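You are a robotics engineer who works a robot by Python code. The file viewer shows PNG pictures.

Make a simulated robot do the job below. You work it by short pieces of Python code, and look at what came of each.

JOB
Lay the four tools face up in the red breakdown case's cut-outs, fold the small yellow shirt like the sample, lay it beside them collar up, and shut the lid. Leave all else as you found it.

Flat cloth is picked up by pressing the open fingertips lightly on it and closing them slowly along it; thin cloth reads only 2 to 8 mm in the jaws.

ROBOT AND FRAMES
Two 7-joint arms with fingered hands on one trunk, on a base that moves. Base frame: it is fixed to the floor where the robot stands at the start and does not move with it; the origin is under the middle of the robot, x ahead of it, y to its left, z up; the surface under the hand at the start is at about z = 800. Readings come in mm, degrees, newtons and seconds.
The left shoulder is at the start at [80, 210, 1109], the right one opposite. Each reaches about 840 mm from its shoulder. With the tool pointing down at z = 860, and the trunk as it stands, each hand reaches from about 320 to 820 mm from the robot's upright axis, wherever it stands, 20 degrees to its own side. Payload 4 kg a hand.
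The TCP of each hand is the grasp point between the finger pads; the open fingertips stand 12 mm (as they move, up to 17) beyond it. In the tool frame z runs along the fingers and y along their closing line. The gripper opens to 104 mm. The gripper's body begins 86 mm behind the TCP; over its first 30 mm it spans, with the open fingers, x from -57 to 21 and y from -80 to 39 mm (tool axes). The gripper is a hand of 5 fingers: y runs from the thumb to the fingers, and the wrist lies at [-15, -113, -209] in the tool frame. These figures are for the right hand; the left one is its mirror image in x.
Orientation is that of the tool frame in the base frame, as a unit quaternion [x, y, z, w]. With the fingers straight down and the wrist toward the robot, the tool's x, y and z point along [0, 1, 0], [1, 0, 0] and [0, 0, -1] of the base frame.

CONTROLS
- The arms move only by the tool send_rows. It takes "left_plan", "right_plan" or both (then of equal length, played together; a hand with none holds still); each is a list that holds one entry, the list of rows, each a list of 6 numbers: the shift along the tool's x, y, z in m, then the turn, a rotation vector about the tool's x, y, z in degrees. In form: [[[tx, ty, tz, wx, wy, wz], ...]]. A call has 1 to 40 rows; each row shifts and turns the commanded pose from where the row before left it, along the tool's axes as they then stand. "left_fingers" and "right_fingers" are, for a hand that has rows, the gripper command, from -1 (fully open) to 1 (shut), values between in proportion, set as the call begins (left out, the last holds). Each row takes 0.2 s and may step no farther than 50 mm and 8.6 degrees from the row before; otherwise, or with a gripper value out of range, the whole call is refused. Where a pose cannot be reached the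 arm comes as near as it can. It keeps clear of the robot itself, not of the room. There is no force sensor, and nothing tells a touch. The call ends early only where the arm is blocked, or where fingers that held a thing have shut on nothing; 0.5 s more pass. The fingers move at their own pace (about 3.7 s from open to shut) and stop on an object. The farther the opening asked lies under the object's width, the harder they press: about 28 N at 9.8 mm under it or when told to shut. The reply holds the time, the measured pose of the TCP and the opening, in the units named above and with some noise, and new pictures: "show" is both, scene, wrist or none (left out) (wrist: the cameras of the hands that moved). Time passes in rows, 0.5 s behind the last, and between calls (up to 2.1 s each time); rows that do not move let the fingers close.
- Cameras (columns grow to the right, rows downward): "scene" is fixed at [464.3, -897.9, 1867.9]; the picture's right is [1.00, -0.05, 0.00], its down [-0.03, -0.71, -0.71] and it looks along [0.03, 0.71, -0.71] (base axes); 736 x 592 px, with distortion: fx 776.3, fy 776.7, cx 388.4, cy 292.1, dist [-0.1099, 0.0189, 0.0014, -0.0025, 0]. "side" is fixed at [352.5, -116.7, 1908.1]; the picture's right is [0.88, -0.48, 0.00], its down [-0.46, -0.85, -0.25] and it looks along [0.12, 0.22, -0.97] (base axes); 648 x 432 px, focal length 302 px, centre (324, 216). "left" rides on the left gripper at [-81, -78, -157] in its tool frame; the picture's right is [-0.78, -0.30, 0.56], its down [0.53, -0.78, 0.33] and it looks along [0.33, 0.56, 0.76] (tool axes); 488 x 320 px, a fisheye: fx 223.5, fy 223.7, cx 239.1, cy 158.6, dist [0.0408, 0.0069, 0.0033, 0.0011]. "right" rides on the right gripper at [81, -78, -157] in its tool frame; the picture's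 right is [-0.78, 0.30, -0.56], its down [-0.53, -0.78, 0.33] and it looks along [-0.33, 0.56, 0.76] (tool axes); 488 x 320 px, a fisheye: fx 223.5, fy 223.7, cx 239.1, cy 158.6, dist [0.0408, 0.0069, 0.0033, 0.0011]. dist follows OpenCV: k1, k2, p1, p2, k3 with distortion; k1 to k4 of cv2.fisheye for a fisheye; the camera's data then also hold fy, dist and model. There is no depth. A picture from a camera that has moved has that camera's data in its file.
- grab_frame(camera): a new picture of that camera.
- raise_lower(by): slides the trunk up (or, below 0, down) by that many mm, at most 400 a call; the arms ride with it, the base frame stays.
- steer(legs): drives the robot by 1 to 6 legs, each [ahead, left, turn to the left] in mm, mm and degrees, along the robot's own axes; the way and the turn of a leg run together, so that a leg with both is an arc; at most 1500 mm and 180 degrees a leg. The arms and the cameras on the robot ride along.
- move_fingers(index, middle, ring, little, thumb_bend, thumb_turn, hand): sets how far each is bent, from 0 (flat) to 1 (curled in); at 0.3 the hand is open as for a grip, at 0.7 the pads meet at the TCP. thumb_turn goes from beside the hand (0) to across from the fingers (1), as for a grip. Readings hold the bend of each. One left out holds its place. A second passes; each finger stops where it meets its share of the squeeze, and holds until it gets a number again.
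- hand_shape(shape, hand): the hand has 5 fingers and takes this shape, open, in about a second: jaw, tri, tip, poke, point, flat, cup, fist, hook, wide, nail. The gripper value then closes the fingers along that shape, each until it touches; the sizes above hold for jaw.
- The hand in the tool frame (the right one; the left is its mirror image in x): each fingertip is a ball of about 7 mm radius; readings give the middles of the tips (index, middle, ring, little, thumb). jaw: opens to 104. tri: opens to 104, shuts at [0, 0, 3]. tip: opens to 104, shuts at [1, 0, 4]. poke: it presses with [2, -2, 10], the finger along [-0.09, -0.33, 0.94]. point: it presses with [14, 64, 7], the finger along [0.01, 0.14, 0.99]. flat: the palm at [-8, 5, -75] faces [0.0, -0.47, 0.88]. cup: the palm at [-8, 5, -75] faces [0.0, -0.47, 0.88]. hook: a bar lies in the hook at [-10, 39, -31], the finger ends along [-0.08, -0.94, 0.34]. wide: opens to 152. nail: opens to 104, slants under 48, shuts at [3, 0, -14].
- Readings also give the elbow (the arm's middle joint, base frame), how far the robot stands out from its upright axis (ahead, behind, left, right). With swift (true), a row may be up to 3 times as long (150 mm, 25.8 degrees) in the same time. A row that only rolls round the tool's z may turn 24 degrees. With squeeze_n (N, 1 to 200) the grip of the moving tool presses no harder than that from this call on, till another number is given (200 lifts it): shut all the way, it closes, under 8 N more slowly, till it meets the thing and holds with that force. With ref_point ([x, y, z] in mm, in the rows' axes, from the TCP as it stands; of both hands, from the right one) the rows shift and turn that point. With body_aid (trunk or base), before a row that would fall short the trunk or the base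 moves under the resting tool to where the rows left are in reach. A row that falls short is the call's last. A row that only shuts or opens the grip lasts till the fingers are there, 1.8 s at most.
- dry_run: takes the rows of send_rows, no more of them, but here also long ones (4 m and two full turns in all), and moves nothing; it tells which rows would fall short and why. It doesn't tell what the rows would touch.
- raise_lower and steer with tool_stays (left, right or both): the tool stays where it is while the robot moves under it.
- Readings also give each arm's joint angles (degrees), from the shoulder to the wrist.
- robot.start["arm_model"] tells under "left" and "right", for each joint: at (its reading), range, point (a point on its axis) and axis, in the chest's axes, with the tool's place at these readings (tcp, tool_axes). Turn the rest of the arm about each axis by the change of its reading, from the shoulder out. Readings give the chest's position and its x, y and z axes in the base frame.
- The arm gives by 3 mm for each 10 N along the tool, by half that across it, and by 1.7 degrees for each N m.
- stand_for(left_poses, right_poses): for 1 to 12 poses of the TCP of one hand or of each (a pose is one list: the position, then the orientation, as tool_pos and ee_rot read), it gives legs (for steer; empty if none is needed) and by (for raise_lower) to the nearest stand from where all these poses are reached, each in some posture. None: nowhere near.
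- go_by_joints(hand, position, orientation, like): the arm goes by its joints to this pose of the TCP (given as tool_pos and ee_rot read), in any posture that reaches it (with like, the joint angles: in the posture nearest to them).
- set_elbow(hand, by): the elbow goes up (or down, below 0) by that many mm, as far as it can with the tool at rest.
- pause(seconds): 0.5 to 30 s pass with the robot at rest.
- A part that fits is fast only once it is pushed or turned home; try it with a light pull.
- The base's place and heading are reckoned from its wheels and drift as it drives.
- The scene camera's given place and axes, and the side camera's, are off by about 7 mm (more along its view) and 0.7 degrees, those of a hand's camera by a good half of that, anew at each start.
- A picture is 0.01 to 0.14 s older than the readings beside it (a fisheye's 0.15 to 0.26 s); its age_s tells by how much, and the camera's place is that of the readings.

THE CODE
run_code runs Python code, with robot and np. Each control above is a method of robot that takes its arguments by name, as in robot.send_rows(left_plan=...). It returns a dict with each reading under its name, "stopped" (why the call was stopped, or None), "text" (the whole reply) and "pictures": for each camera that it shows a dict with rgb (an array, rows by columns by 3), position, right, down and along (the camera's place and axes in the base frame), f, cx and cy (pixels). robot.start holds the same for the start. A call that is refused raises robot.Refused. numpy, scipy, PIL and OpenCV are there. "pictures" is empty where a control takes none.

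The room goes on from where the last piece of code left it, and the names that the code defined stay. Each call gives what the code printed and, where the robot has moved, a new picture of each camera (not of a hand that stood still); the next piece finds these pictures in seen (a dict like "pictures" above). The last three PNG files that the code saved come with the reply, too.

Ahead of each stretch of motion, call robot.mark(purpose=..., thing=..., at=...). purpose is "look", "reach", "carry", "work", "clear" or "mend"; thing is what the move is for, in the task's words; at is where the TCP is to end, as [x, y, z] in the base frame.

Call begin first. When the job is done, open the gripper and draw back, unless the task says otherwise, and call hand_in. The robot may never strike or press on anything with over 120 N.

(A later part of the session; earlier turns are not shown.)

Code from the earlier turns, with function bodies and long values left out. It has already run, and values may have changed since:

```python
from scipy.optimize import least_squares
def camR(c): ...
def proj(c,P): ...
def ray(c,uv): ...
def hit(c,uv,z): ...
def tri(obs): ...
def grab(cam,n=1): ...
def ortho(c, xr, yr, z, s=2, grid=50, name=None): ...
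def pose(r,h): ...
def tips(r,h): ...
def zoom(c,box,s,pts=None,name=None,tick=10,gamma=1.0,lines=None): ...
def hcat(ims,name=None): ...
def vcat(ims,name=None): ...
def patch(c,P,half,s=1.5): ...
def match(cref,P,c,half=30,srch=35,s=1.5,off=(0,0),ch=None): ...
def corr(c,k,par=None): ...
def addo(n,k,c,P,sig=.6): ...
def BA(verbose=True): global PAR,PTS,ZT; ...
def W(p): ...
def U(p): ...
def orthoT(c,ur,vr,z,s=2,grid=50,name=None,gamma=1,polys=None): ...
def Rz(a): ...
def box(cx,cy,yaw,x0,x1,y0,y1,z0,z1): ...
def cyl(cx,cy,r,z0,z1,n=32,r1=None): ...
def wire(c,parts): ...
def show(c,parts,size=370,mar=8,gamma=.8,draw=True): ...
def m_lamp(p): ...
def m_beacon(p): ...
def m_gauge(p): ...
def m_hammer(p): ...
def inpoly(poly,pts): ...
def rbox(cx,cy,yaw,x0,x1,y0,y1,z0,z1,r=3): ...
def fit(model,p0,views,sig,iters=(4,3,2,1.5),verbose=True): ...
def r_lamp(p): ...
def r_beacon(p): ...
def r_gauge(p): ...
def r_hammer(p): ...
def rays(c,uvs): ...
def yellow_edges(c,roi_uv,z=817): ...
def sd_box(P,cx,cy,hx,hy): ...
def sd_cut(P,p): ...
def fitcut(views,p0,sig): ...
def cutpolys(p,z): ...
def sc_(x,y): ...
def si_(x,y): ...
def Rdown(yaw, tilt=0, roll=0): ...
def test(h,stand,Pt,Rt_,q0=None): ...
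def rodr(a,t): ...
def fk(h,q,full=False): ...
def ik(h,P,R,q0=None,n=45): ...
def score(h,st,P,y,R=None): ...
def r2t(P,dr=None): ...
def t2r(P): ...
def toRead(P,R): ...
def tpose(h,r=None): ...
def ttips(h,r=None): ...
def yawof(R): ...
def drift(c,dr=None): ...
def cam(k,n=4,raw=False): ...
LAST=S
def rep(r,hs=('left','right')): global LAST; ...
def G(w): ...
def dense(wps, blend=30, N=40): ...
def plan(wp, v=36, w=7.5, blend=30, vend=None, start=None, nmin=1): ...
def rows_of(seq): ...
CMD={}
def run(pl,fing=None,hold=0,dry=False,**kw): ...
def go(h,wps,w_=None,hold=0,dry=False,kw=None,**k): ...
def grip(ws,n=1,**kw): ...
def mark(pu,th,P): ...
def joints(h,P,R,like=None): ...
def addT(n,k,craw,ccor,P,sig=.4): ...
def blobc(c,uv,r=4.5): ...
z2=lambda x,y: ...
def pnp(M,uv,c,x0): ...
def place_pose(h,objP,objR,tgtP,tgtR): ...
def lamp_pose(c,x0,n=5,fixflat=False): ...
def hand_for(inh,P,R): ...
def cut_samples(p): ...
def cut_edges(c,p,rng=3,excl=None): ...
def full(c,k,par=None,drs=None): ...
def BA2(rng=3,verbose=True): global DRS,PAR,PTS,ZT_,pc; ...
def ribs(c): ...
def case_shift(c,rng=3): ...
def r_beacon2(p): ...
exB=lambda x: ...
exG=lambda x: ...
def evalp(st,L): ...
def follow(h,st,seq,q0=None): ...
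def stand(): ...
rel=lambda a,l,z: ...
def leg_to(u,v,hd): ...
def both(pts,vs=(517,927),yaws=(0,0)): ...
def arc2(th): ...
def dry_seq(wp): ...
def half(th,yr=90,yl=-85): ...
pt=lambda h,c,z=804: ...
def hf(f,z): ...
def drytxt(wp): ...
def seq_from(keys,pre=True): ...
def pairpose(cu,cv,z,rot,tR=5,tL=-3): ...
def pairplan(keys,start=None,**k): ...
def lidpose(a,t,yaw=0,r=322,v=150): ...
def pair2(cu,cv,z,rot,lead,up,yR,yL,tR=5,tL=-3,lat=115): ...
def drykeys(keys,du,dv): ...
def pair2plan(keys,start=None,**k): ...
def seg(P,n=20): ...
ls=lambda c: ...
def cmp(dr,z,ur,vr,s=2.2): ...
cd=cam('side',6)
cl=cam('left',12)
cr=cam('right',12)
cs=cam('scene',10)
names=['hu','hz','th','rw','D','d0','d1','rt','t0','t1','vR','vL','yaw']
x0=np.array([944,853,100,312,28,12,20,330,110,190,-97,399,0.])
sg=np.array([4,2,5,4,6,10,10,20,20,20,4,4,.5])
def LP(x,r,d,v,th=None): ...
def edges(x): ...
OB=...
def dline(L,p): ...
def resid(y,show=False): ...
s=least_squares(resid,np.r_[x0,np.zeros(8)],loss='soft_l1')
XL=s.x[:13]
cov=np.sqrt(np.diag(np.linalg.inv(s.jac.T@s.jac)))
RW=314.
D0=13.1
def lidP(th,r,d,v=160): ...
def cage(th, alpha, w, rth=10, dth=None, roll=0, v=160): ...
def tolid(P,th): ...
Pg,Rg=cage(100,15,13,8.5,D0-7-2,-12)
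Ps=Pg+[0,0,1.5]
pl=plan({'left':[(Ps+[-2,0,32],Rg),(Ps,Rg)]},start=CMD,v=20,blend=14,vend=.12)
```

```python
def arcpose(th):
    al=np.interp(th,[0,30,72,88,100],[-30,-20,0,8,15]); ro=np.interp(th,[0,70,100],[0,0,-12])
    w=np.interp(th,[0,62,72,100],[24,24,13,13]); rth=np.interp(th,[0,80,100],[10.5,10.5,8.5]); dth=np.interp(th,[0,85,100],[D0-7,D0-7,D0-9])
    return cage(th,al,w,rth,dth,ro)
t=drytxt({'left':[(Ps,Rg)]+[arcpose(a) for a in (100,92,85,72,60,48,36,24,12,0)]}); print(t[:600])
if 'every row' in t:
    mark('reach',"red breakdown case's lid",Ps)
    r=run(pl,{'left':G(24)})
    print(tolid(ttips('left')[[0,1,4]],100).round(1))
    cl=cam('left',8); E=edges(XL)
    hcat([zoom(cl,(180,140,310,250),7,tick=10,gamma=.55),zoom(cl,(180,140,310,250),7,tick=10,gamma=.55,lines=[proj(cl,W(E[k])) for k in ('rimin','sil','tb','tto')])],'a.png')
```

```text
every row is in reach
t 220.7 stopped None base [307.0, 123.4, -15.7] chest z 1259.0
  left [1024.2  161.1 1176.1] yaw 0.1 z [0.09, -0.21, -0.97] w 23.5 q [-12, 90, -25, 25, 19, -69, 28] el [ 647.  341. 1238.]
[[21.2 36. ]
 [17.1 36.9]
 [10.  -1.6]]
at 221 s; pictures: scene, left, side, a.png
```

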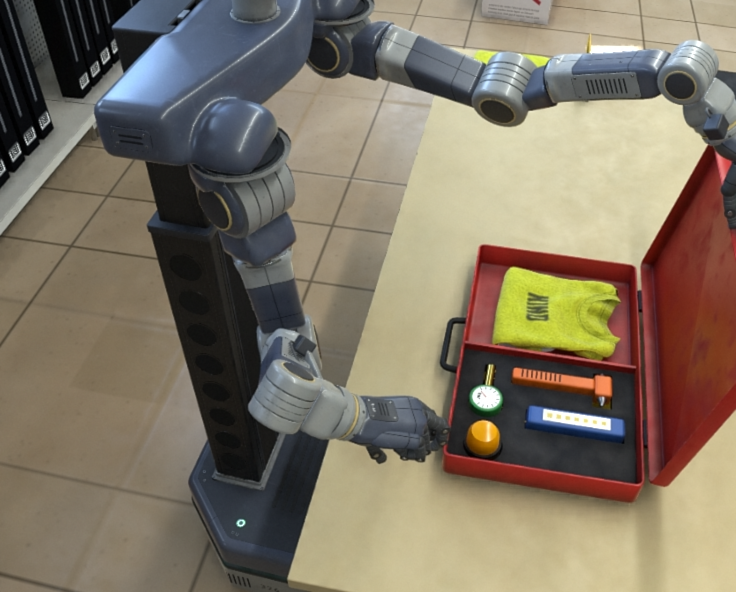

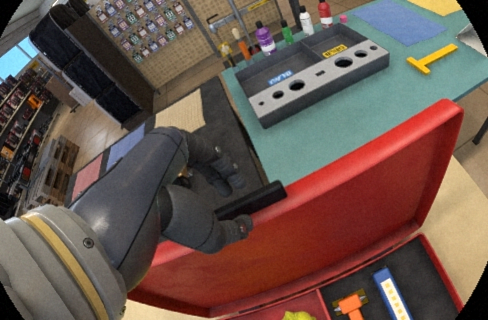

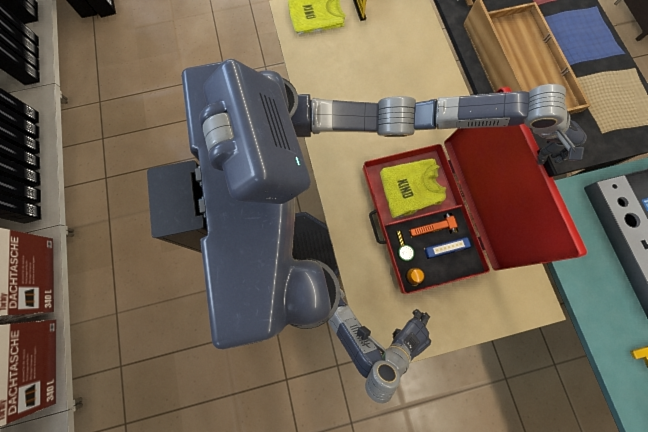

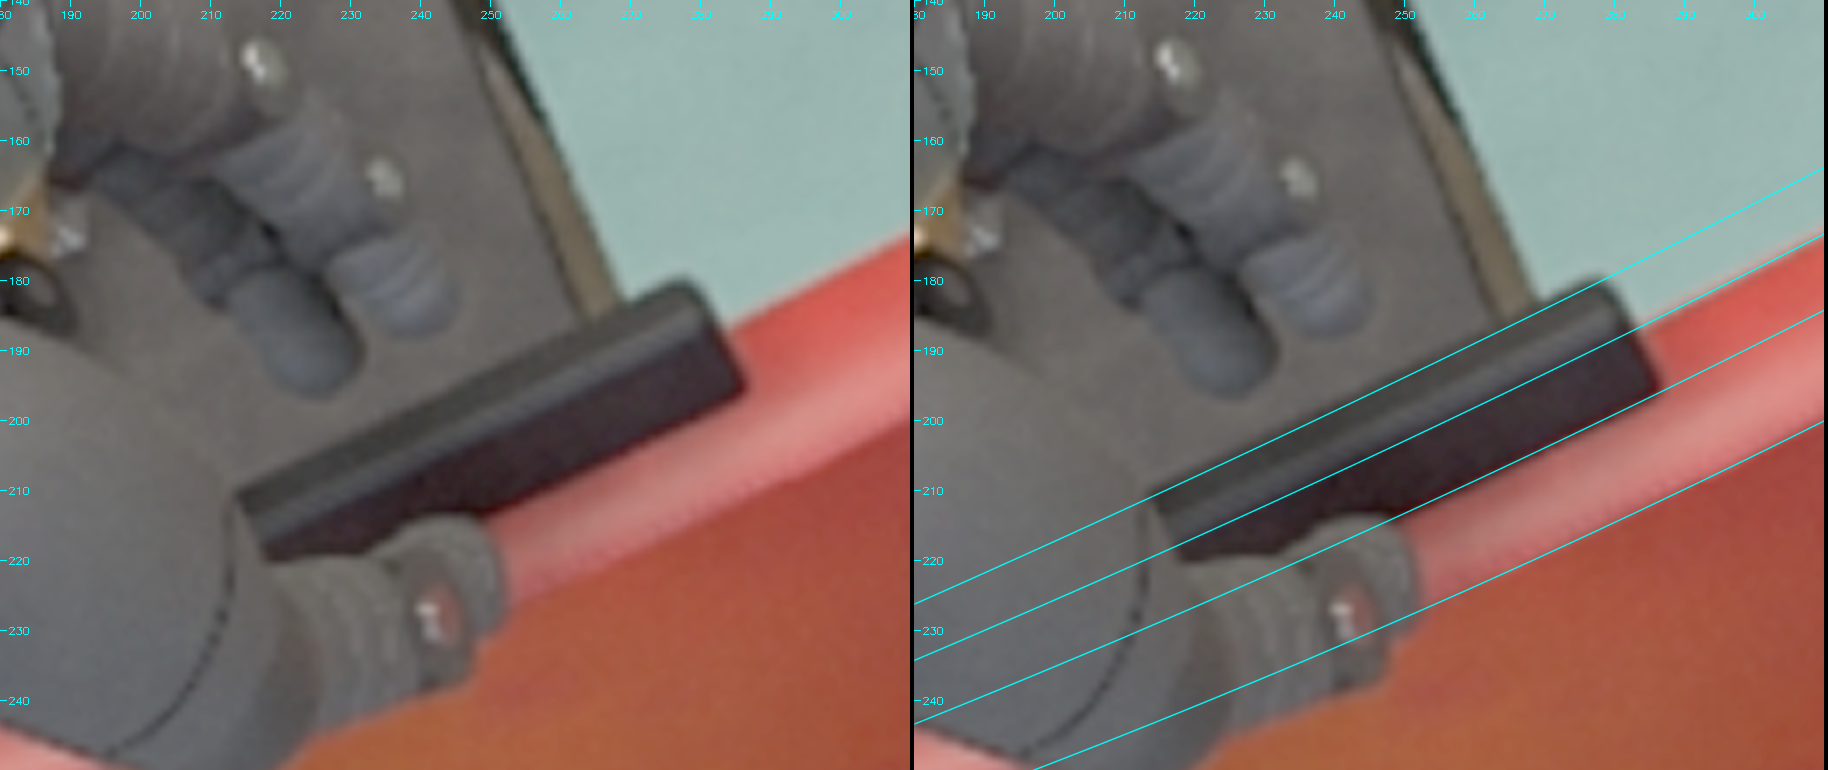

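```python
def arcpose(th):
    al=np.interp(th,[0,30,72,88,100],[-30,-21,-3,4,15]); ro=np.interp(th,[0,70,100],[0,0,-12])
    w=np.interp(th,[0,62,72,100],[24,24,12,12]); rth=np.interp(th,[0,76,100],[9.5,9.5,6.5]); dth=np.interp(th,[0,85,100],[D0-7,D0-7,D0-8.5])
    return cage(th,al,w,rth,dth,ro)
P0,R0=CMD['left']; P1,R1=arcpose(100); print(P0,P1)
seq=[(P0,R0),((P0+P1)/2,R1),(P1,R1),(P1,R1)]+[arcpose(a) for a in (99.3,97.8,95.5,92.5,89,85.5,82,78.5,75.5,73.2,72)]
pl={'left':seq}
d=run(pl,dry=True)
if 'every row' in d['text']:
    mark('work',"red breakdown case's lid",seq[-1][0])
    r=run(pl,{'left':G(12)},squeeze_n=15)
    print(seq[-1][0],tolid(ttips('left')[[0,1,4]],72).round(1))
    cl=cam('left',8); cs=cam('scene',6); x=XL.copy(); x[2]=72; E=edges(x)
    hcat([zoom(cl,(180,140,310,250),7,tick=10,gamma=.55),zoom(cl,(180,140,310,250),7,tick=10,gamma=.55,lines=[proj(cl,W(E[k])) for k in ('rimin','sil','tb','tto')])],'a.png')
    zoom(cs,(560,150,700,300),7,tick=10,gamma=.7,name='b.png')
```

```text
[1023.8  160.7 1175. ] [1023.4  160.7 1171.4]
14 rows: every row is in reach
left fingertips at the last pose, as now bent (base frame): [[896.0, -69.0, 1170.0], [900.0, -53.0, 1170.0], [865.0, -27.0, 1221.0], [865.0, -15.0, 1226.0], [861.0, -53.0, 1160.0]]
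t 224.0 stopped None base [307.0, 123.4, -15.7] chest z 1259.7
  left [ 867.2  160.2 1169. ] yaw 0.1 z [0.26, -0.01, -0.97] w 11.0 q [-6, 68, -38, 83, 5, -99, 43] el [ 624.  377. 1131.]
[ 867.5  160.  1168.5] [[ 8.5 29.7]
 [ 8.8 31.3]
 [12.2  7.1]]
at 224 s; pictures: scene, left, side, a.png, b.png
```

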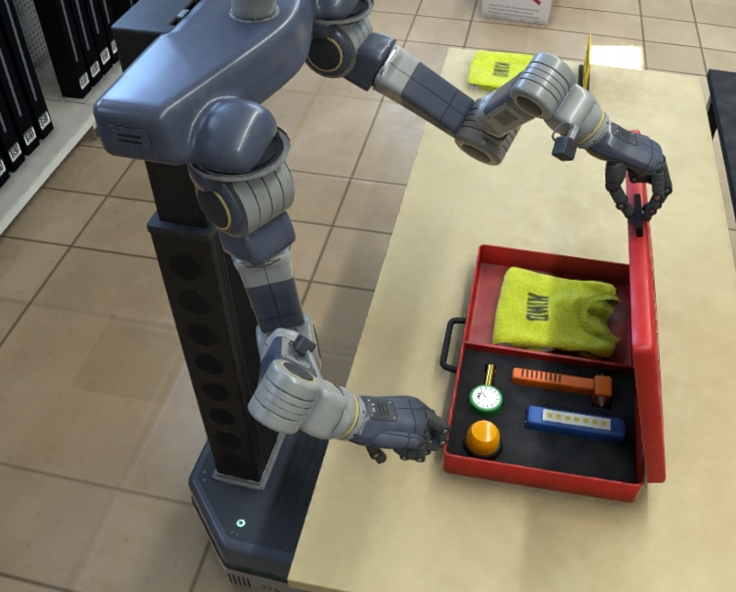

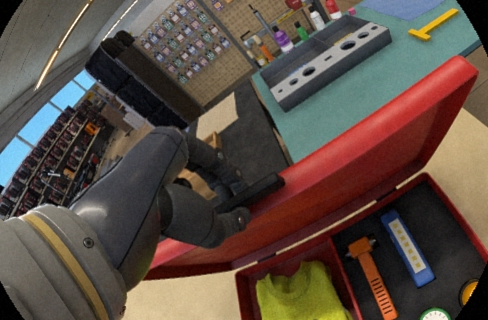

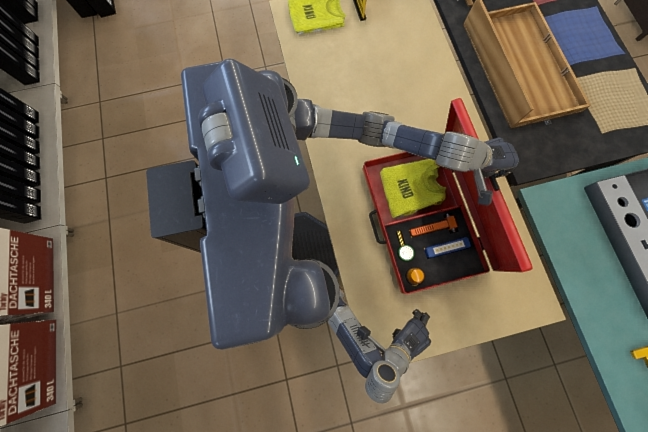

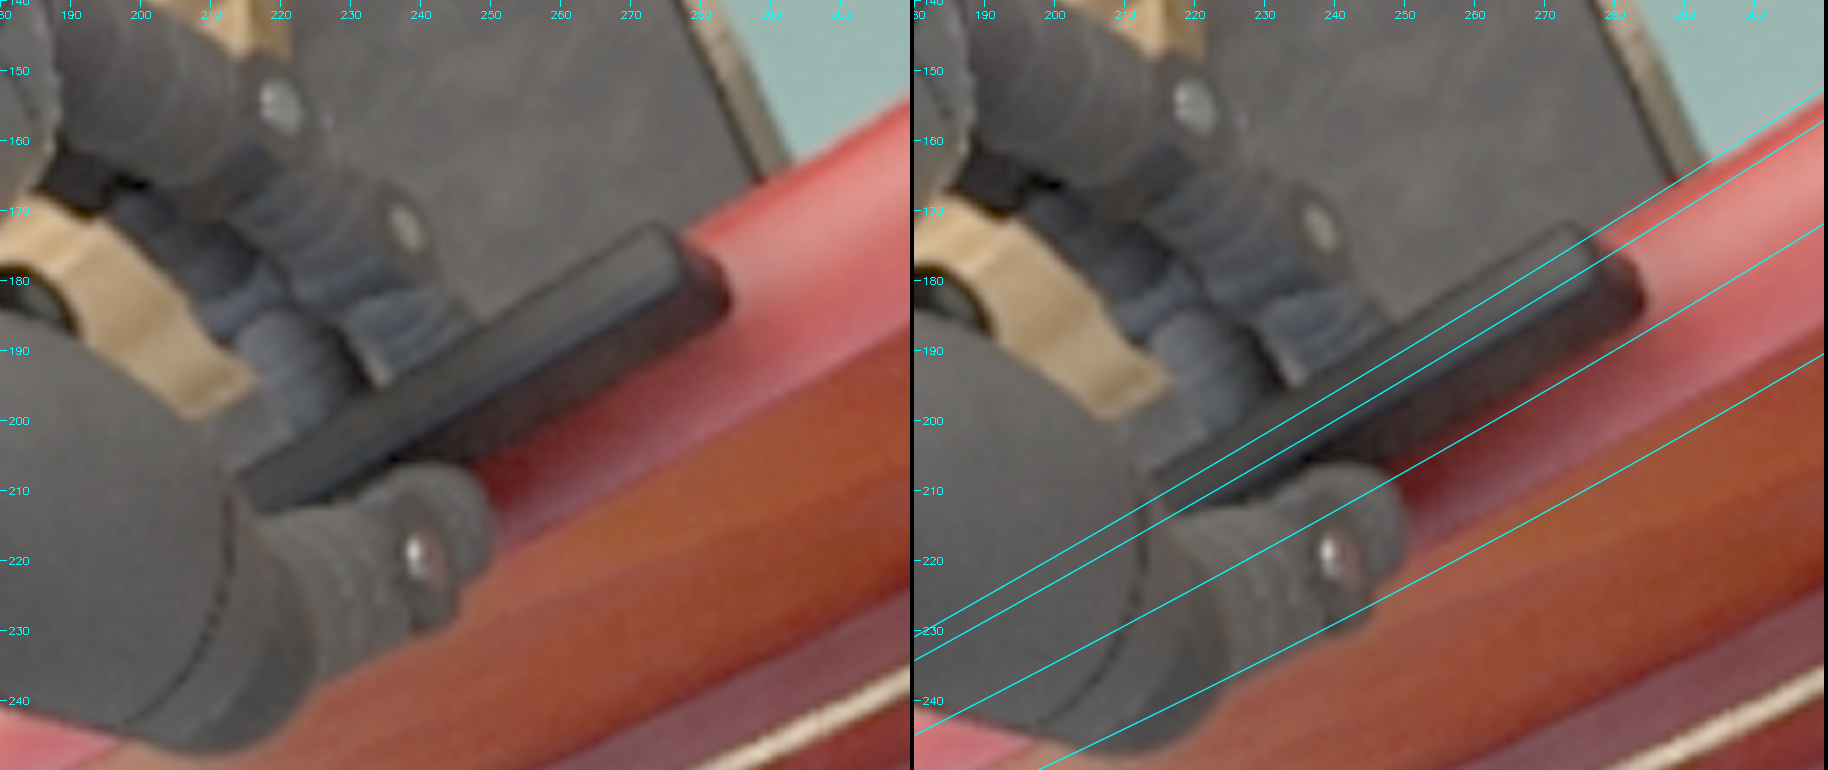

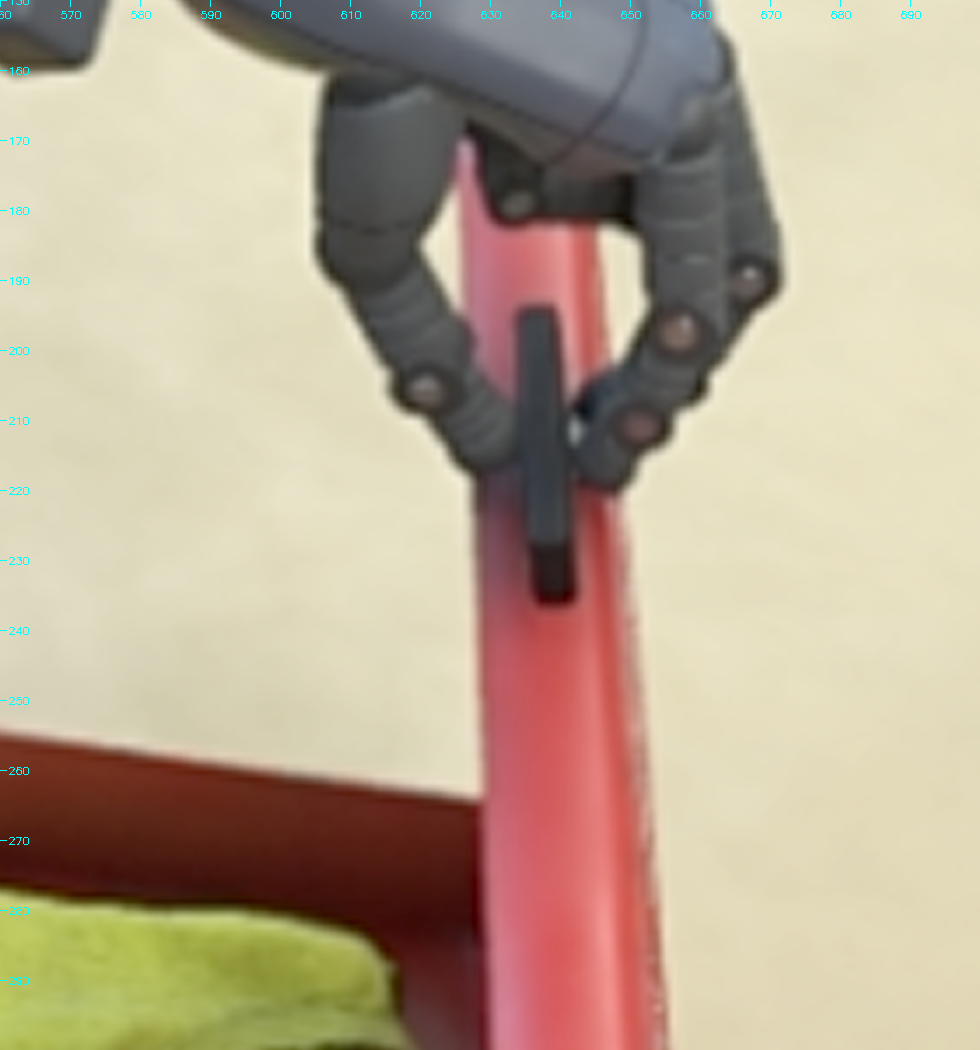

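```python
def arcpose(th):
    al=np.interp(th,[0,30,72],[-30,-21,-3])
    w=np.interp(th,[0,63,72],[24,24,12]); rth=np.interp(th,[0,30,60,72],[9.5,10.3,10.5,9.5])
    return cage(th,al,w,rth,D0-7,0)
ths=[70.5,67.5,63.5,59,54,49,44,39,34,29,24,19.5,15.3,11.5,8.2,5.4,3.2,1.6,0.5,-0.3]
pl={'left':[CMD['left']]+[arcpose(a) for a in ths]}
d=run(pl,dry=True)
if 'every row' in d['text']:
    mark('work',"red breakdown case's lid",pl['left'][-1][0])
    r=run(pl,{'left':G(24)},squeeze_n=28)
    print(pl['left'][-1][0],tolid(ttips('left')[[0,1,4]],0).round(1))
    cl=cam('left',8); cs=cam('scene',8); cr=cam('right',6)
    hcat([zoom(cl,(170,110,350,280),5,tick=10,gamma=.6),zoom(cr,(30,0,290,200),4,tick=20,gamma=.7)],'a.png')
    zoom(cs,(400,220,680,520),3.8,tick=20,gamma=.7,name='b.png')
```

```text
20 rows: every row is in reach
left fingertips at the last pose, as now bent (base frame): [[657.0, -10.0, 881.0], [661.0, 7.0, 884.0], [604.0, 38.0, 899.0], [601.0, 50.0, 900.0], [646.0, 2.0, 862.0]]
t 228.6 stopped None base [307.0, 123.4, -15.7] chest z 1259.2
  left [622.1 159.7 878.3] yaw 0.8 z [0.87, 0.01, -0.49] w 25.5 q [20, 18, -124, 77, -76, -104, 112] el [448. 451. 978.]
[631.1 160.  875.2] [[-2.4 42.9]
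 [-2.6 41.9]
 [18.8  8. ]]
at 229 s; pictures: scene, left, side, a.png, b.png
```

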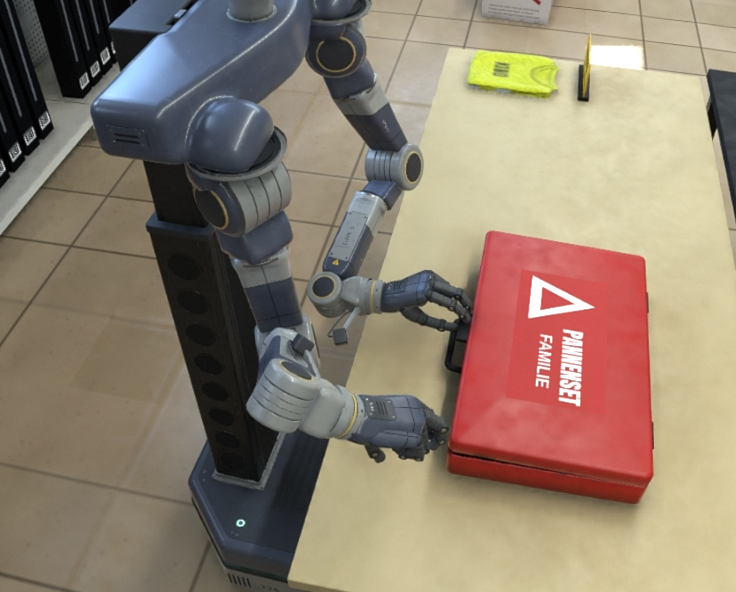

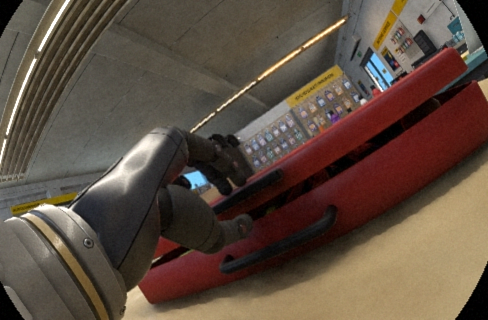

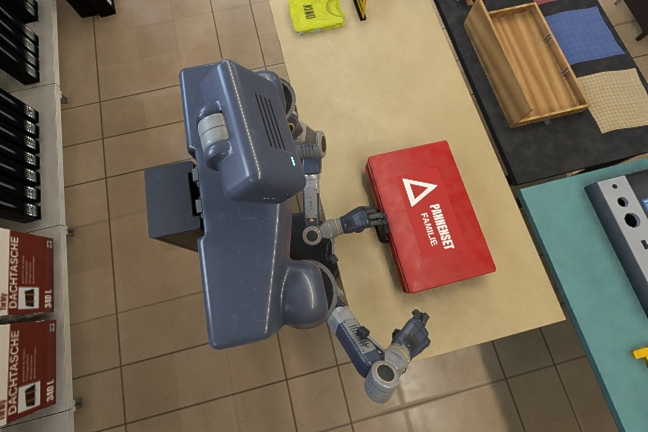

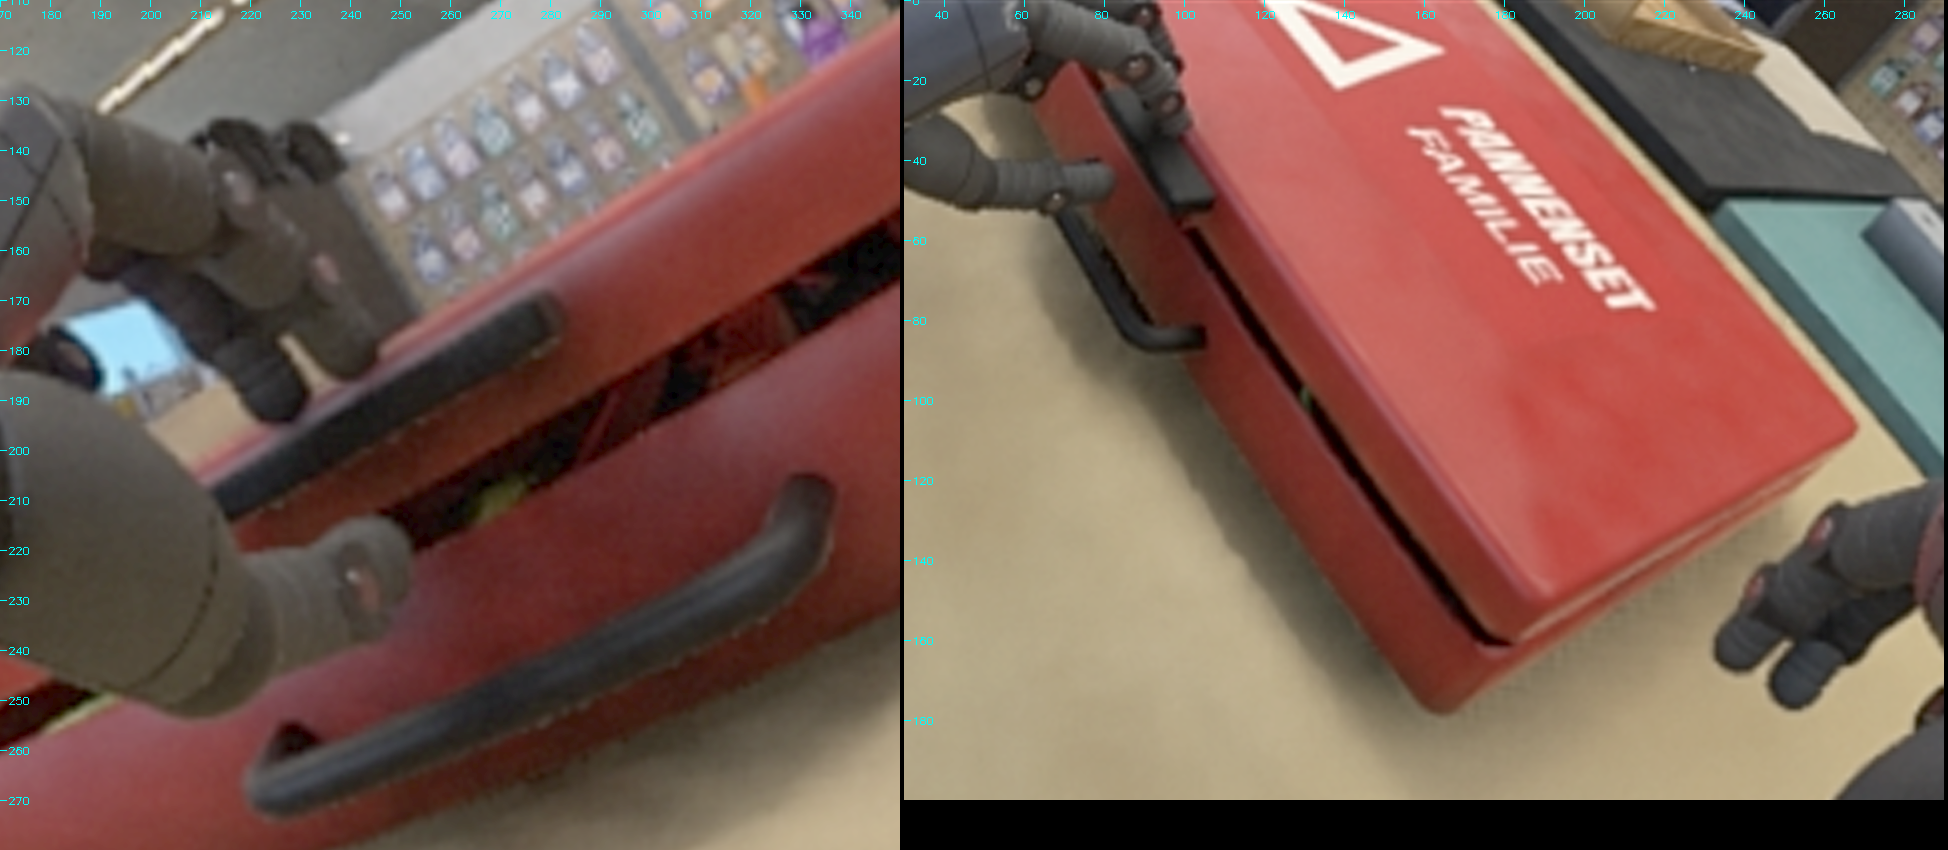

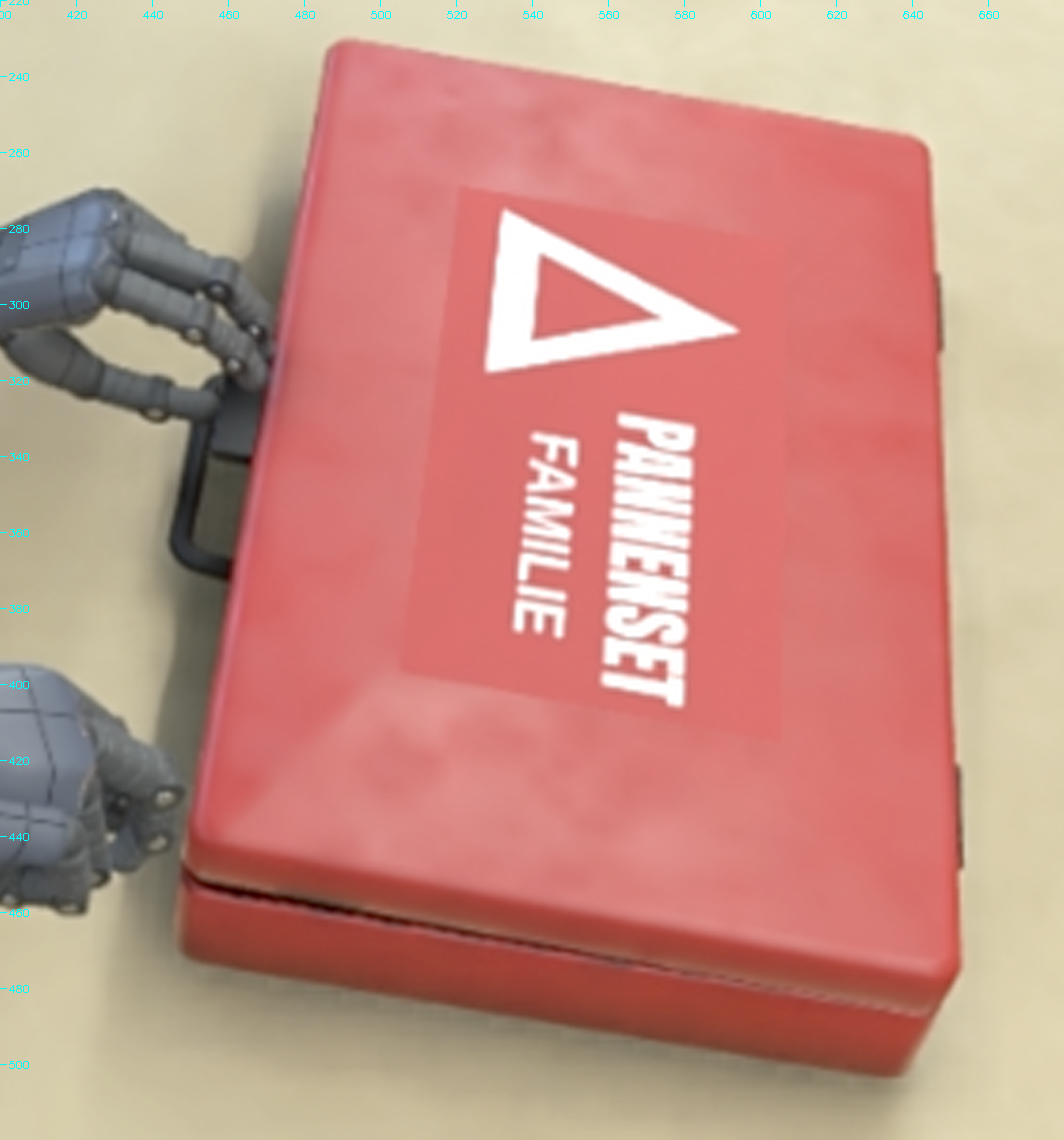

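```python
ft=np.array(LAST['left_fingertips'])[:2].mean(0); print(ft, ttips('left').round(1))
def byfing(u,z,t,v=160):
    R=Rdown(0,t); return np.array([u,v,z])-R.apply([0,ft[1],ft[2]]),R
seq=[CMD['left'],byfing(638,894,60),byfing(634.5,893,59),byfing(634,890,56),byfing(634,886,53),byfing(634,882.5,51),byfing(634,879.5,50),byfing(634,877,50)]
pl={'left':seq}
d=run(pl,dry=True)
if 'every row' in d['text']:
    mark('work',"red breakdown case's lid",seq[-1][0])
    r=run(pl,hold=1)
    print(seq[-1][0],ttips('left')[[0,1,4]].round(1))
    cl=cam('left',8); cs=cam('scene',8); cr=cam('right',6)
    hcat([zoom(cl,(170,110,350,280),5,tick=10,gamma=.6),zoom(cr,(30,0,290,200),4,tick=20,gamma=.7)],'a.png')
    zoom(cs,(400,220,680,520),3.8,tick=20,gamma=.7,name='b.png')
```

```text
[-0.1 21.1  4.7] [[636.4 150.6 894.9]
 [636.6 169.  893.9]
 [570.1 184.5 899.6]
 [563.6 196.2 900.3]
 [615.2 159.  860. ]]
7 rows: every row is in reach
left fingertips at the last pose, as now bent (base frame): [[651.0, -9.0, 877.0], [656.0, 8.0, 876.0], [597.0, 40.0, 894.0], [594.0, 53.0, 896.0], [627.0, 6.0, 847.0]]
t 230.7 stopped None base [307.0, 123.4, -15.7] chest z 1259.2
  left [615.5 159.9 866.8] yaw 0.5 z [0.77, 0.0, -0.64] w 26.2 q [23, 20, -128, 85, -68, -102, 108] el [452. 459. 981.]
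[616.8 160.  863.9] [[630.2 152.8 878.3]
 [631.9 169.9 879.9]
 [605.4 159.2 850. ]]
at 231 s; pictures: scene, left, side, a.png, b.png
```

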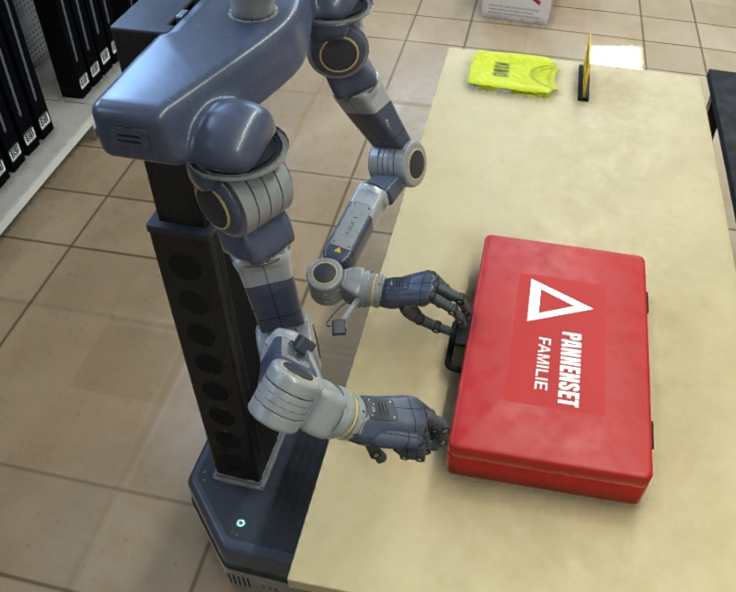

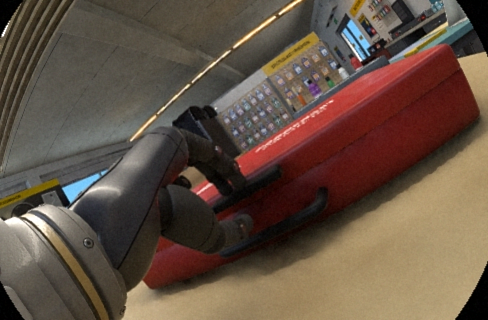

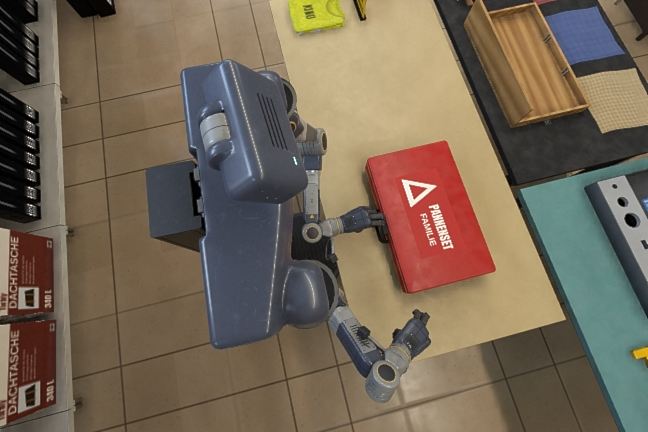

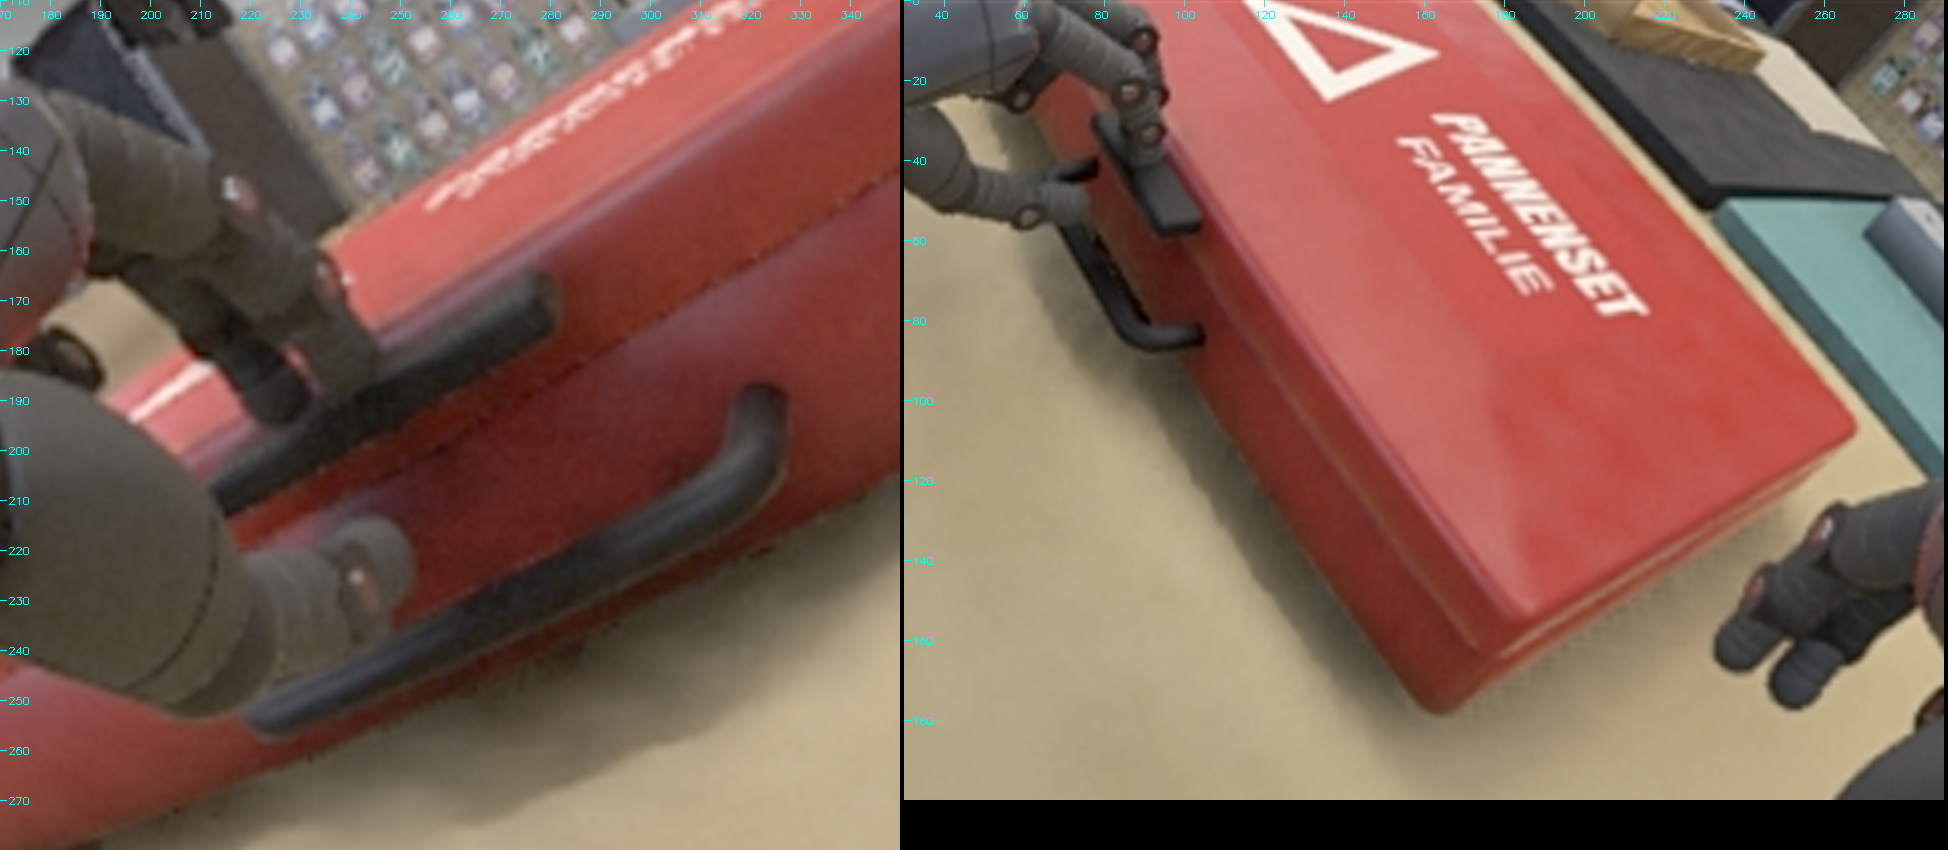

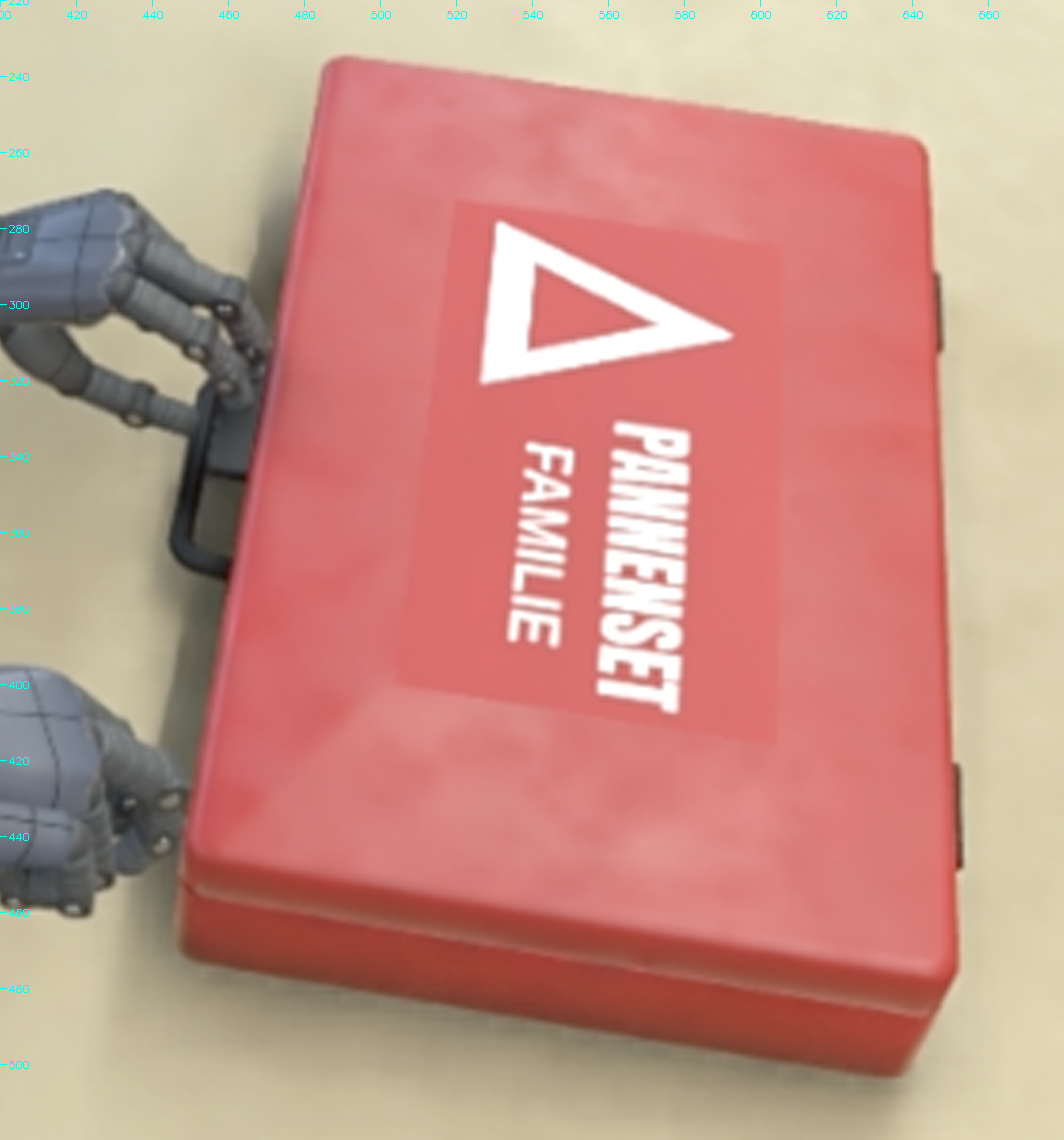

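```python
pl=plan({'left':[((592,163,895),Rdown(0,48)),((575,260,965),Rdown(-12,35)),((570,440,985),Rdown(-25,25))]},start=CMD,v=32,blend=30)
d=run(pl,dry=True)
if 'every row' in d['text']:
    mark('clear',"red breakdown case's lid",(570,440,985))
    r=run(pl,{'left':G(80)})
    cl=cam('left',8); cs=cam('scene',8); cr=cam('right',6); cd=cam('side',6)
    hcat([zoom(cl,(160,0,488,260),3,tick=20,gamma=.7),zoom(cr,(30,0,290,200),3.6,tick=20,gamma=.7)],'a.png')
    hcat([zoom(cs,(420,220,680,520),3.4,tick=20,gamma=.8),zoom(cs,(450,20,620,120),5,tick=20)],'b.png')
    rim=[[634,-97,880],[943,-97,880],[943,400,880],[634,400,880]]
    orthoT(cd,(580,1000),(-150,450),878,2,20,name='c.png',polys=[rim])
```

```text
13 rows: left hand would fall short: row 5, 6, 7, 8, 9, 10, 11, 12, 13 (row 5: joint 3, 6 at its end (1 is at the shoulder); short by 19.0 mm and 3.0 degrees; another posture of the arm reaches the last pose; with body_aid the robot looks for a place from which the rows are in reach)
left fingertips at the last pose, as now bent (base frame): [[667.0, 269.0, 989.0], [680.0, 281.0, 991.0], [650.0, 325.0, 1033.0], [655.0, 337.0, 1038.0], [646.0, 297.0, 975.0]]
at 231 s; pictures: scene, side
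```

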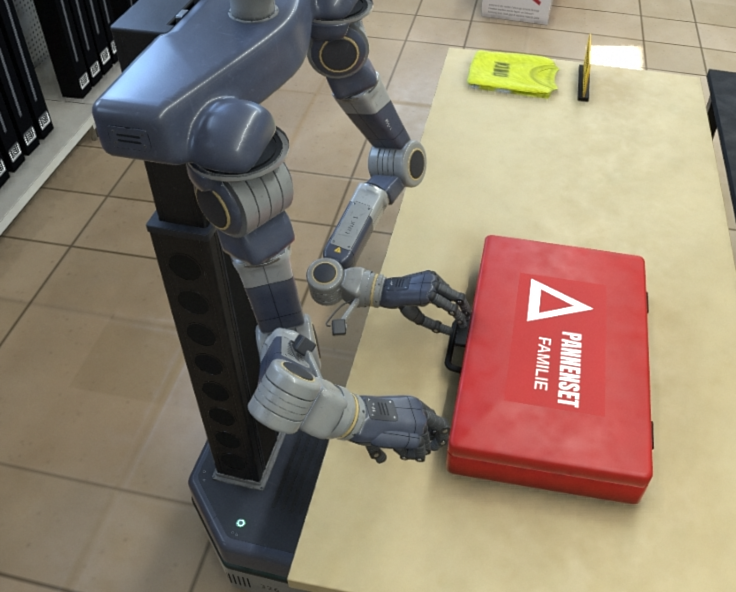

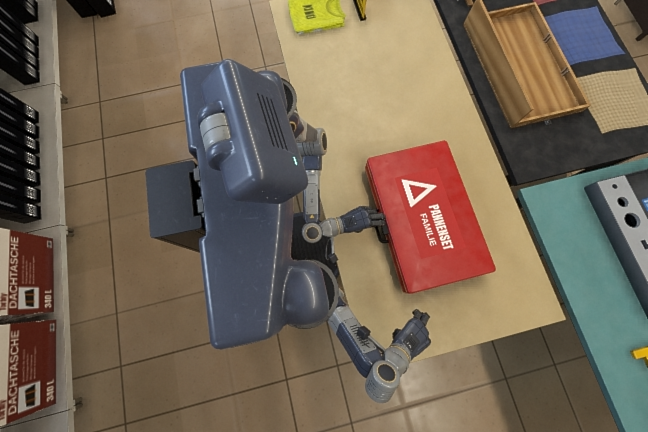

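```python
C={'a':[((596,160,895),Rdown(0,50)),((590,165,1010),Rdown(-5,52))],
   'b':[((596,160,895),Rdown(0,50)),((600,170,1020),Rdown(-20,48))],
   'c':[((596,160,895),Rdown(0,50)),((580,175,1020),Rdown(-35,50))],
   'd':[((596,160,895),Rdown(0,50)),((620,160,1030),Rdown(0,48))]}
PL={}
for k,w_ in C.items():
    PL[k]=plan({'left':w_},start=CMD,v=30,blend=25); print(k,end=' '); d=robot.dry_run(left_plan=[rows_of(PL[k]['left'])]); print(d['text'].split('\n')[0][:260])
```

```text
a every row is in reach
b every row is in reach
c left hand would fall short: row 6, 7, 8 (row 6: joint 3 at its end (1 is at the shoulder); short by 15.0 mm and 4.0 degrees; another posture of the arm reaches the last pose; with body_aid the robot looks for a place from which the rows are in reach)
d every row is in reach
at 231 s; pictures: scene, side
```

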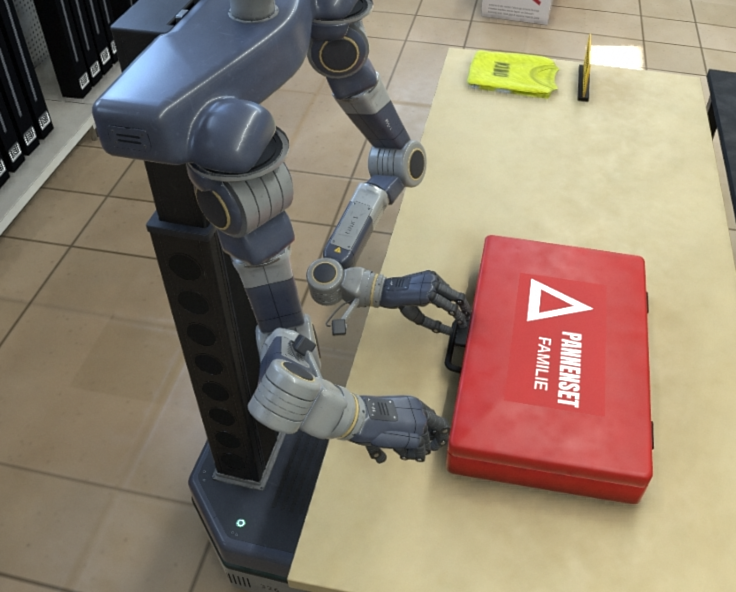

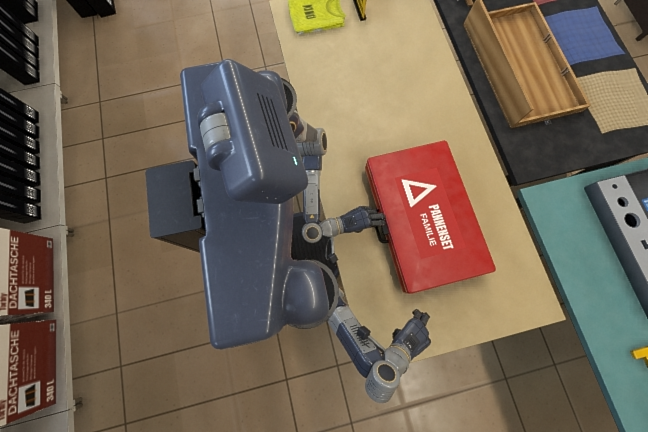

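```python
mark('clear',"red breakdown case's lid",(590,165,1010))
r=run(PL['a'],{'left':G(80)})
cl=cam('left',8); cs=cam('scene',8); cr=cam('right',6); cd=cam('side',6)
hcat([zoom(cl,(160,60,488,320),3,tick=20,gamma=.7),zoom(cr,(30,0,290,200),3.6,tick=20,gamma=.7)],'a.png')
hcat([zoom(cs,(420,220,680,520),3.4,tick=20,gamma=.8),zoom(cs,(450,20,620,120),5,tick=20)],'b.png')
rim=[[634,-97,880],[943,-97,880],[943,400,880],[634,400,880]]
orthoT(cd,(580,1000),(-150,450),878,2,20,name='c.png',polys=[rim])
```

```text
t 233.1 stopped None base [307.0, 123.4, -15.7] chest z 1259.5
  left [ 590.2  164.3 1009. ] yaw -5.2 z [0.79, -0.06, -0.61] w 79.0 q [24, 25, -130, 114, -72, -108, 83] el [474. 470. 993.]
at 233 s; pictures: scene, left, side, a.png, b.png, c.png
```

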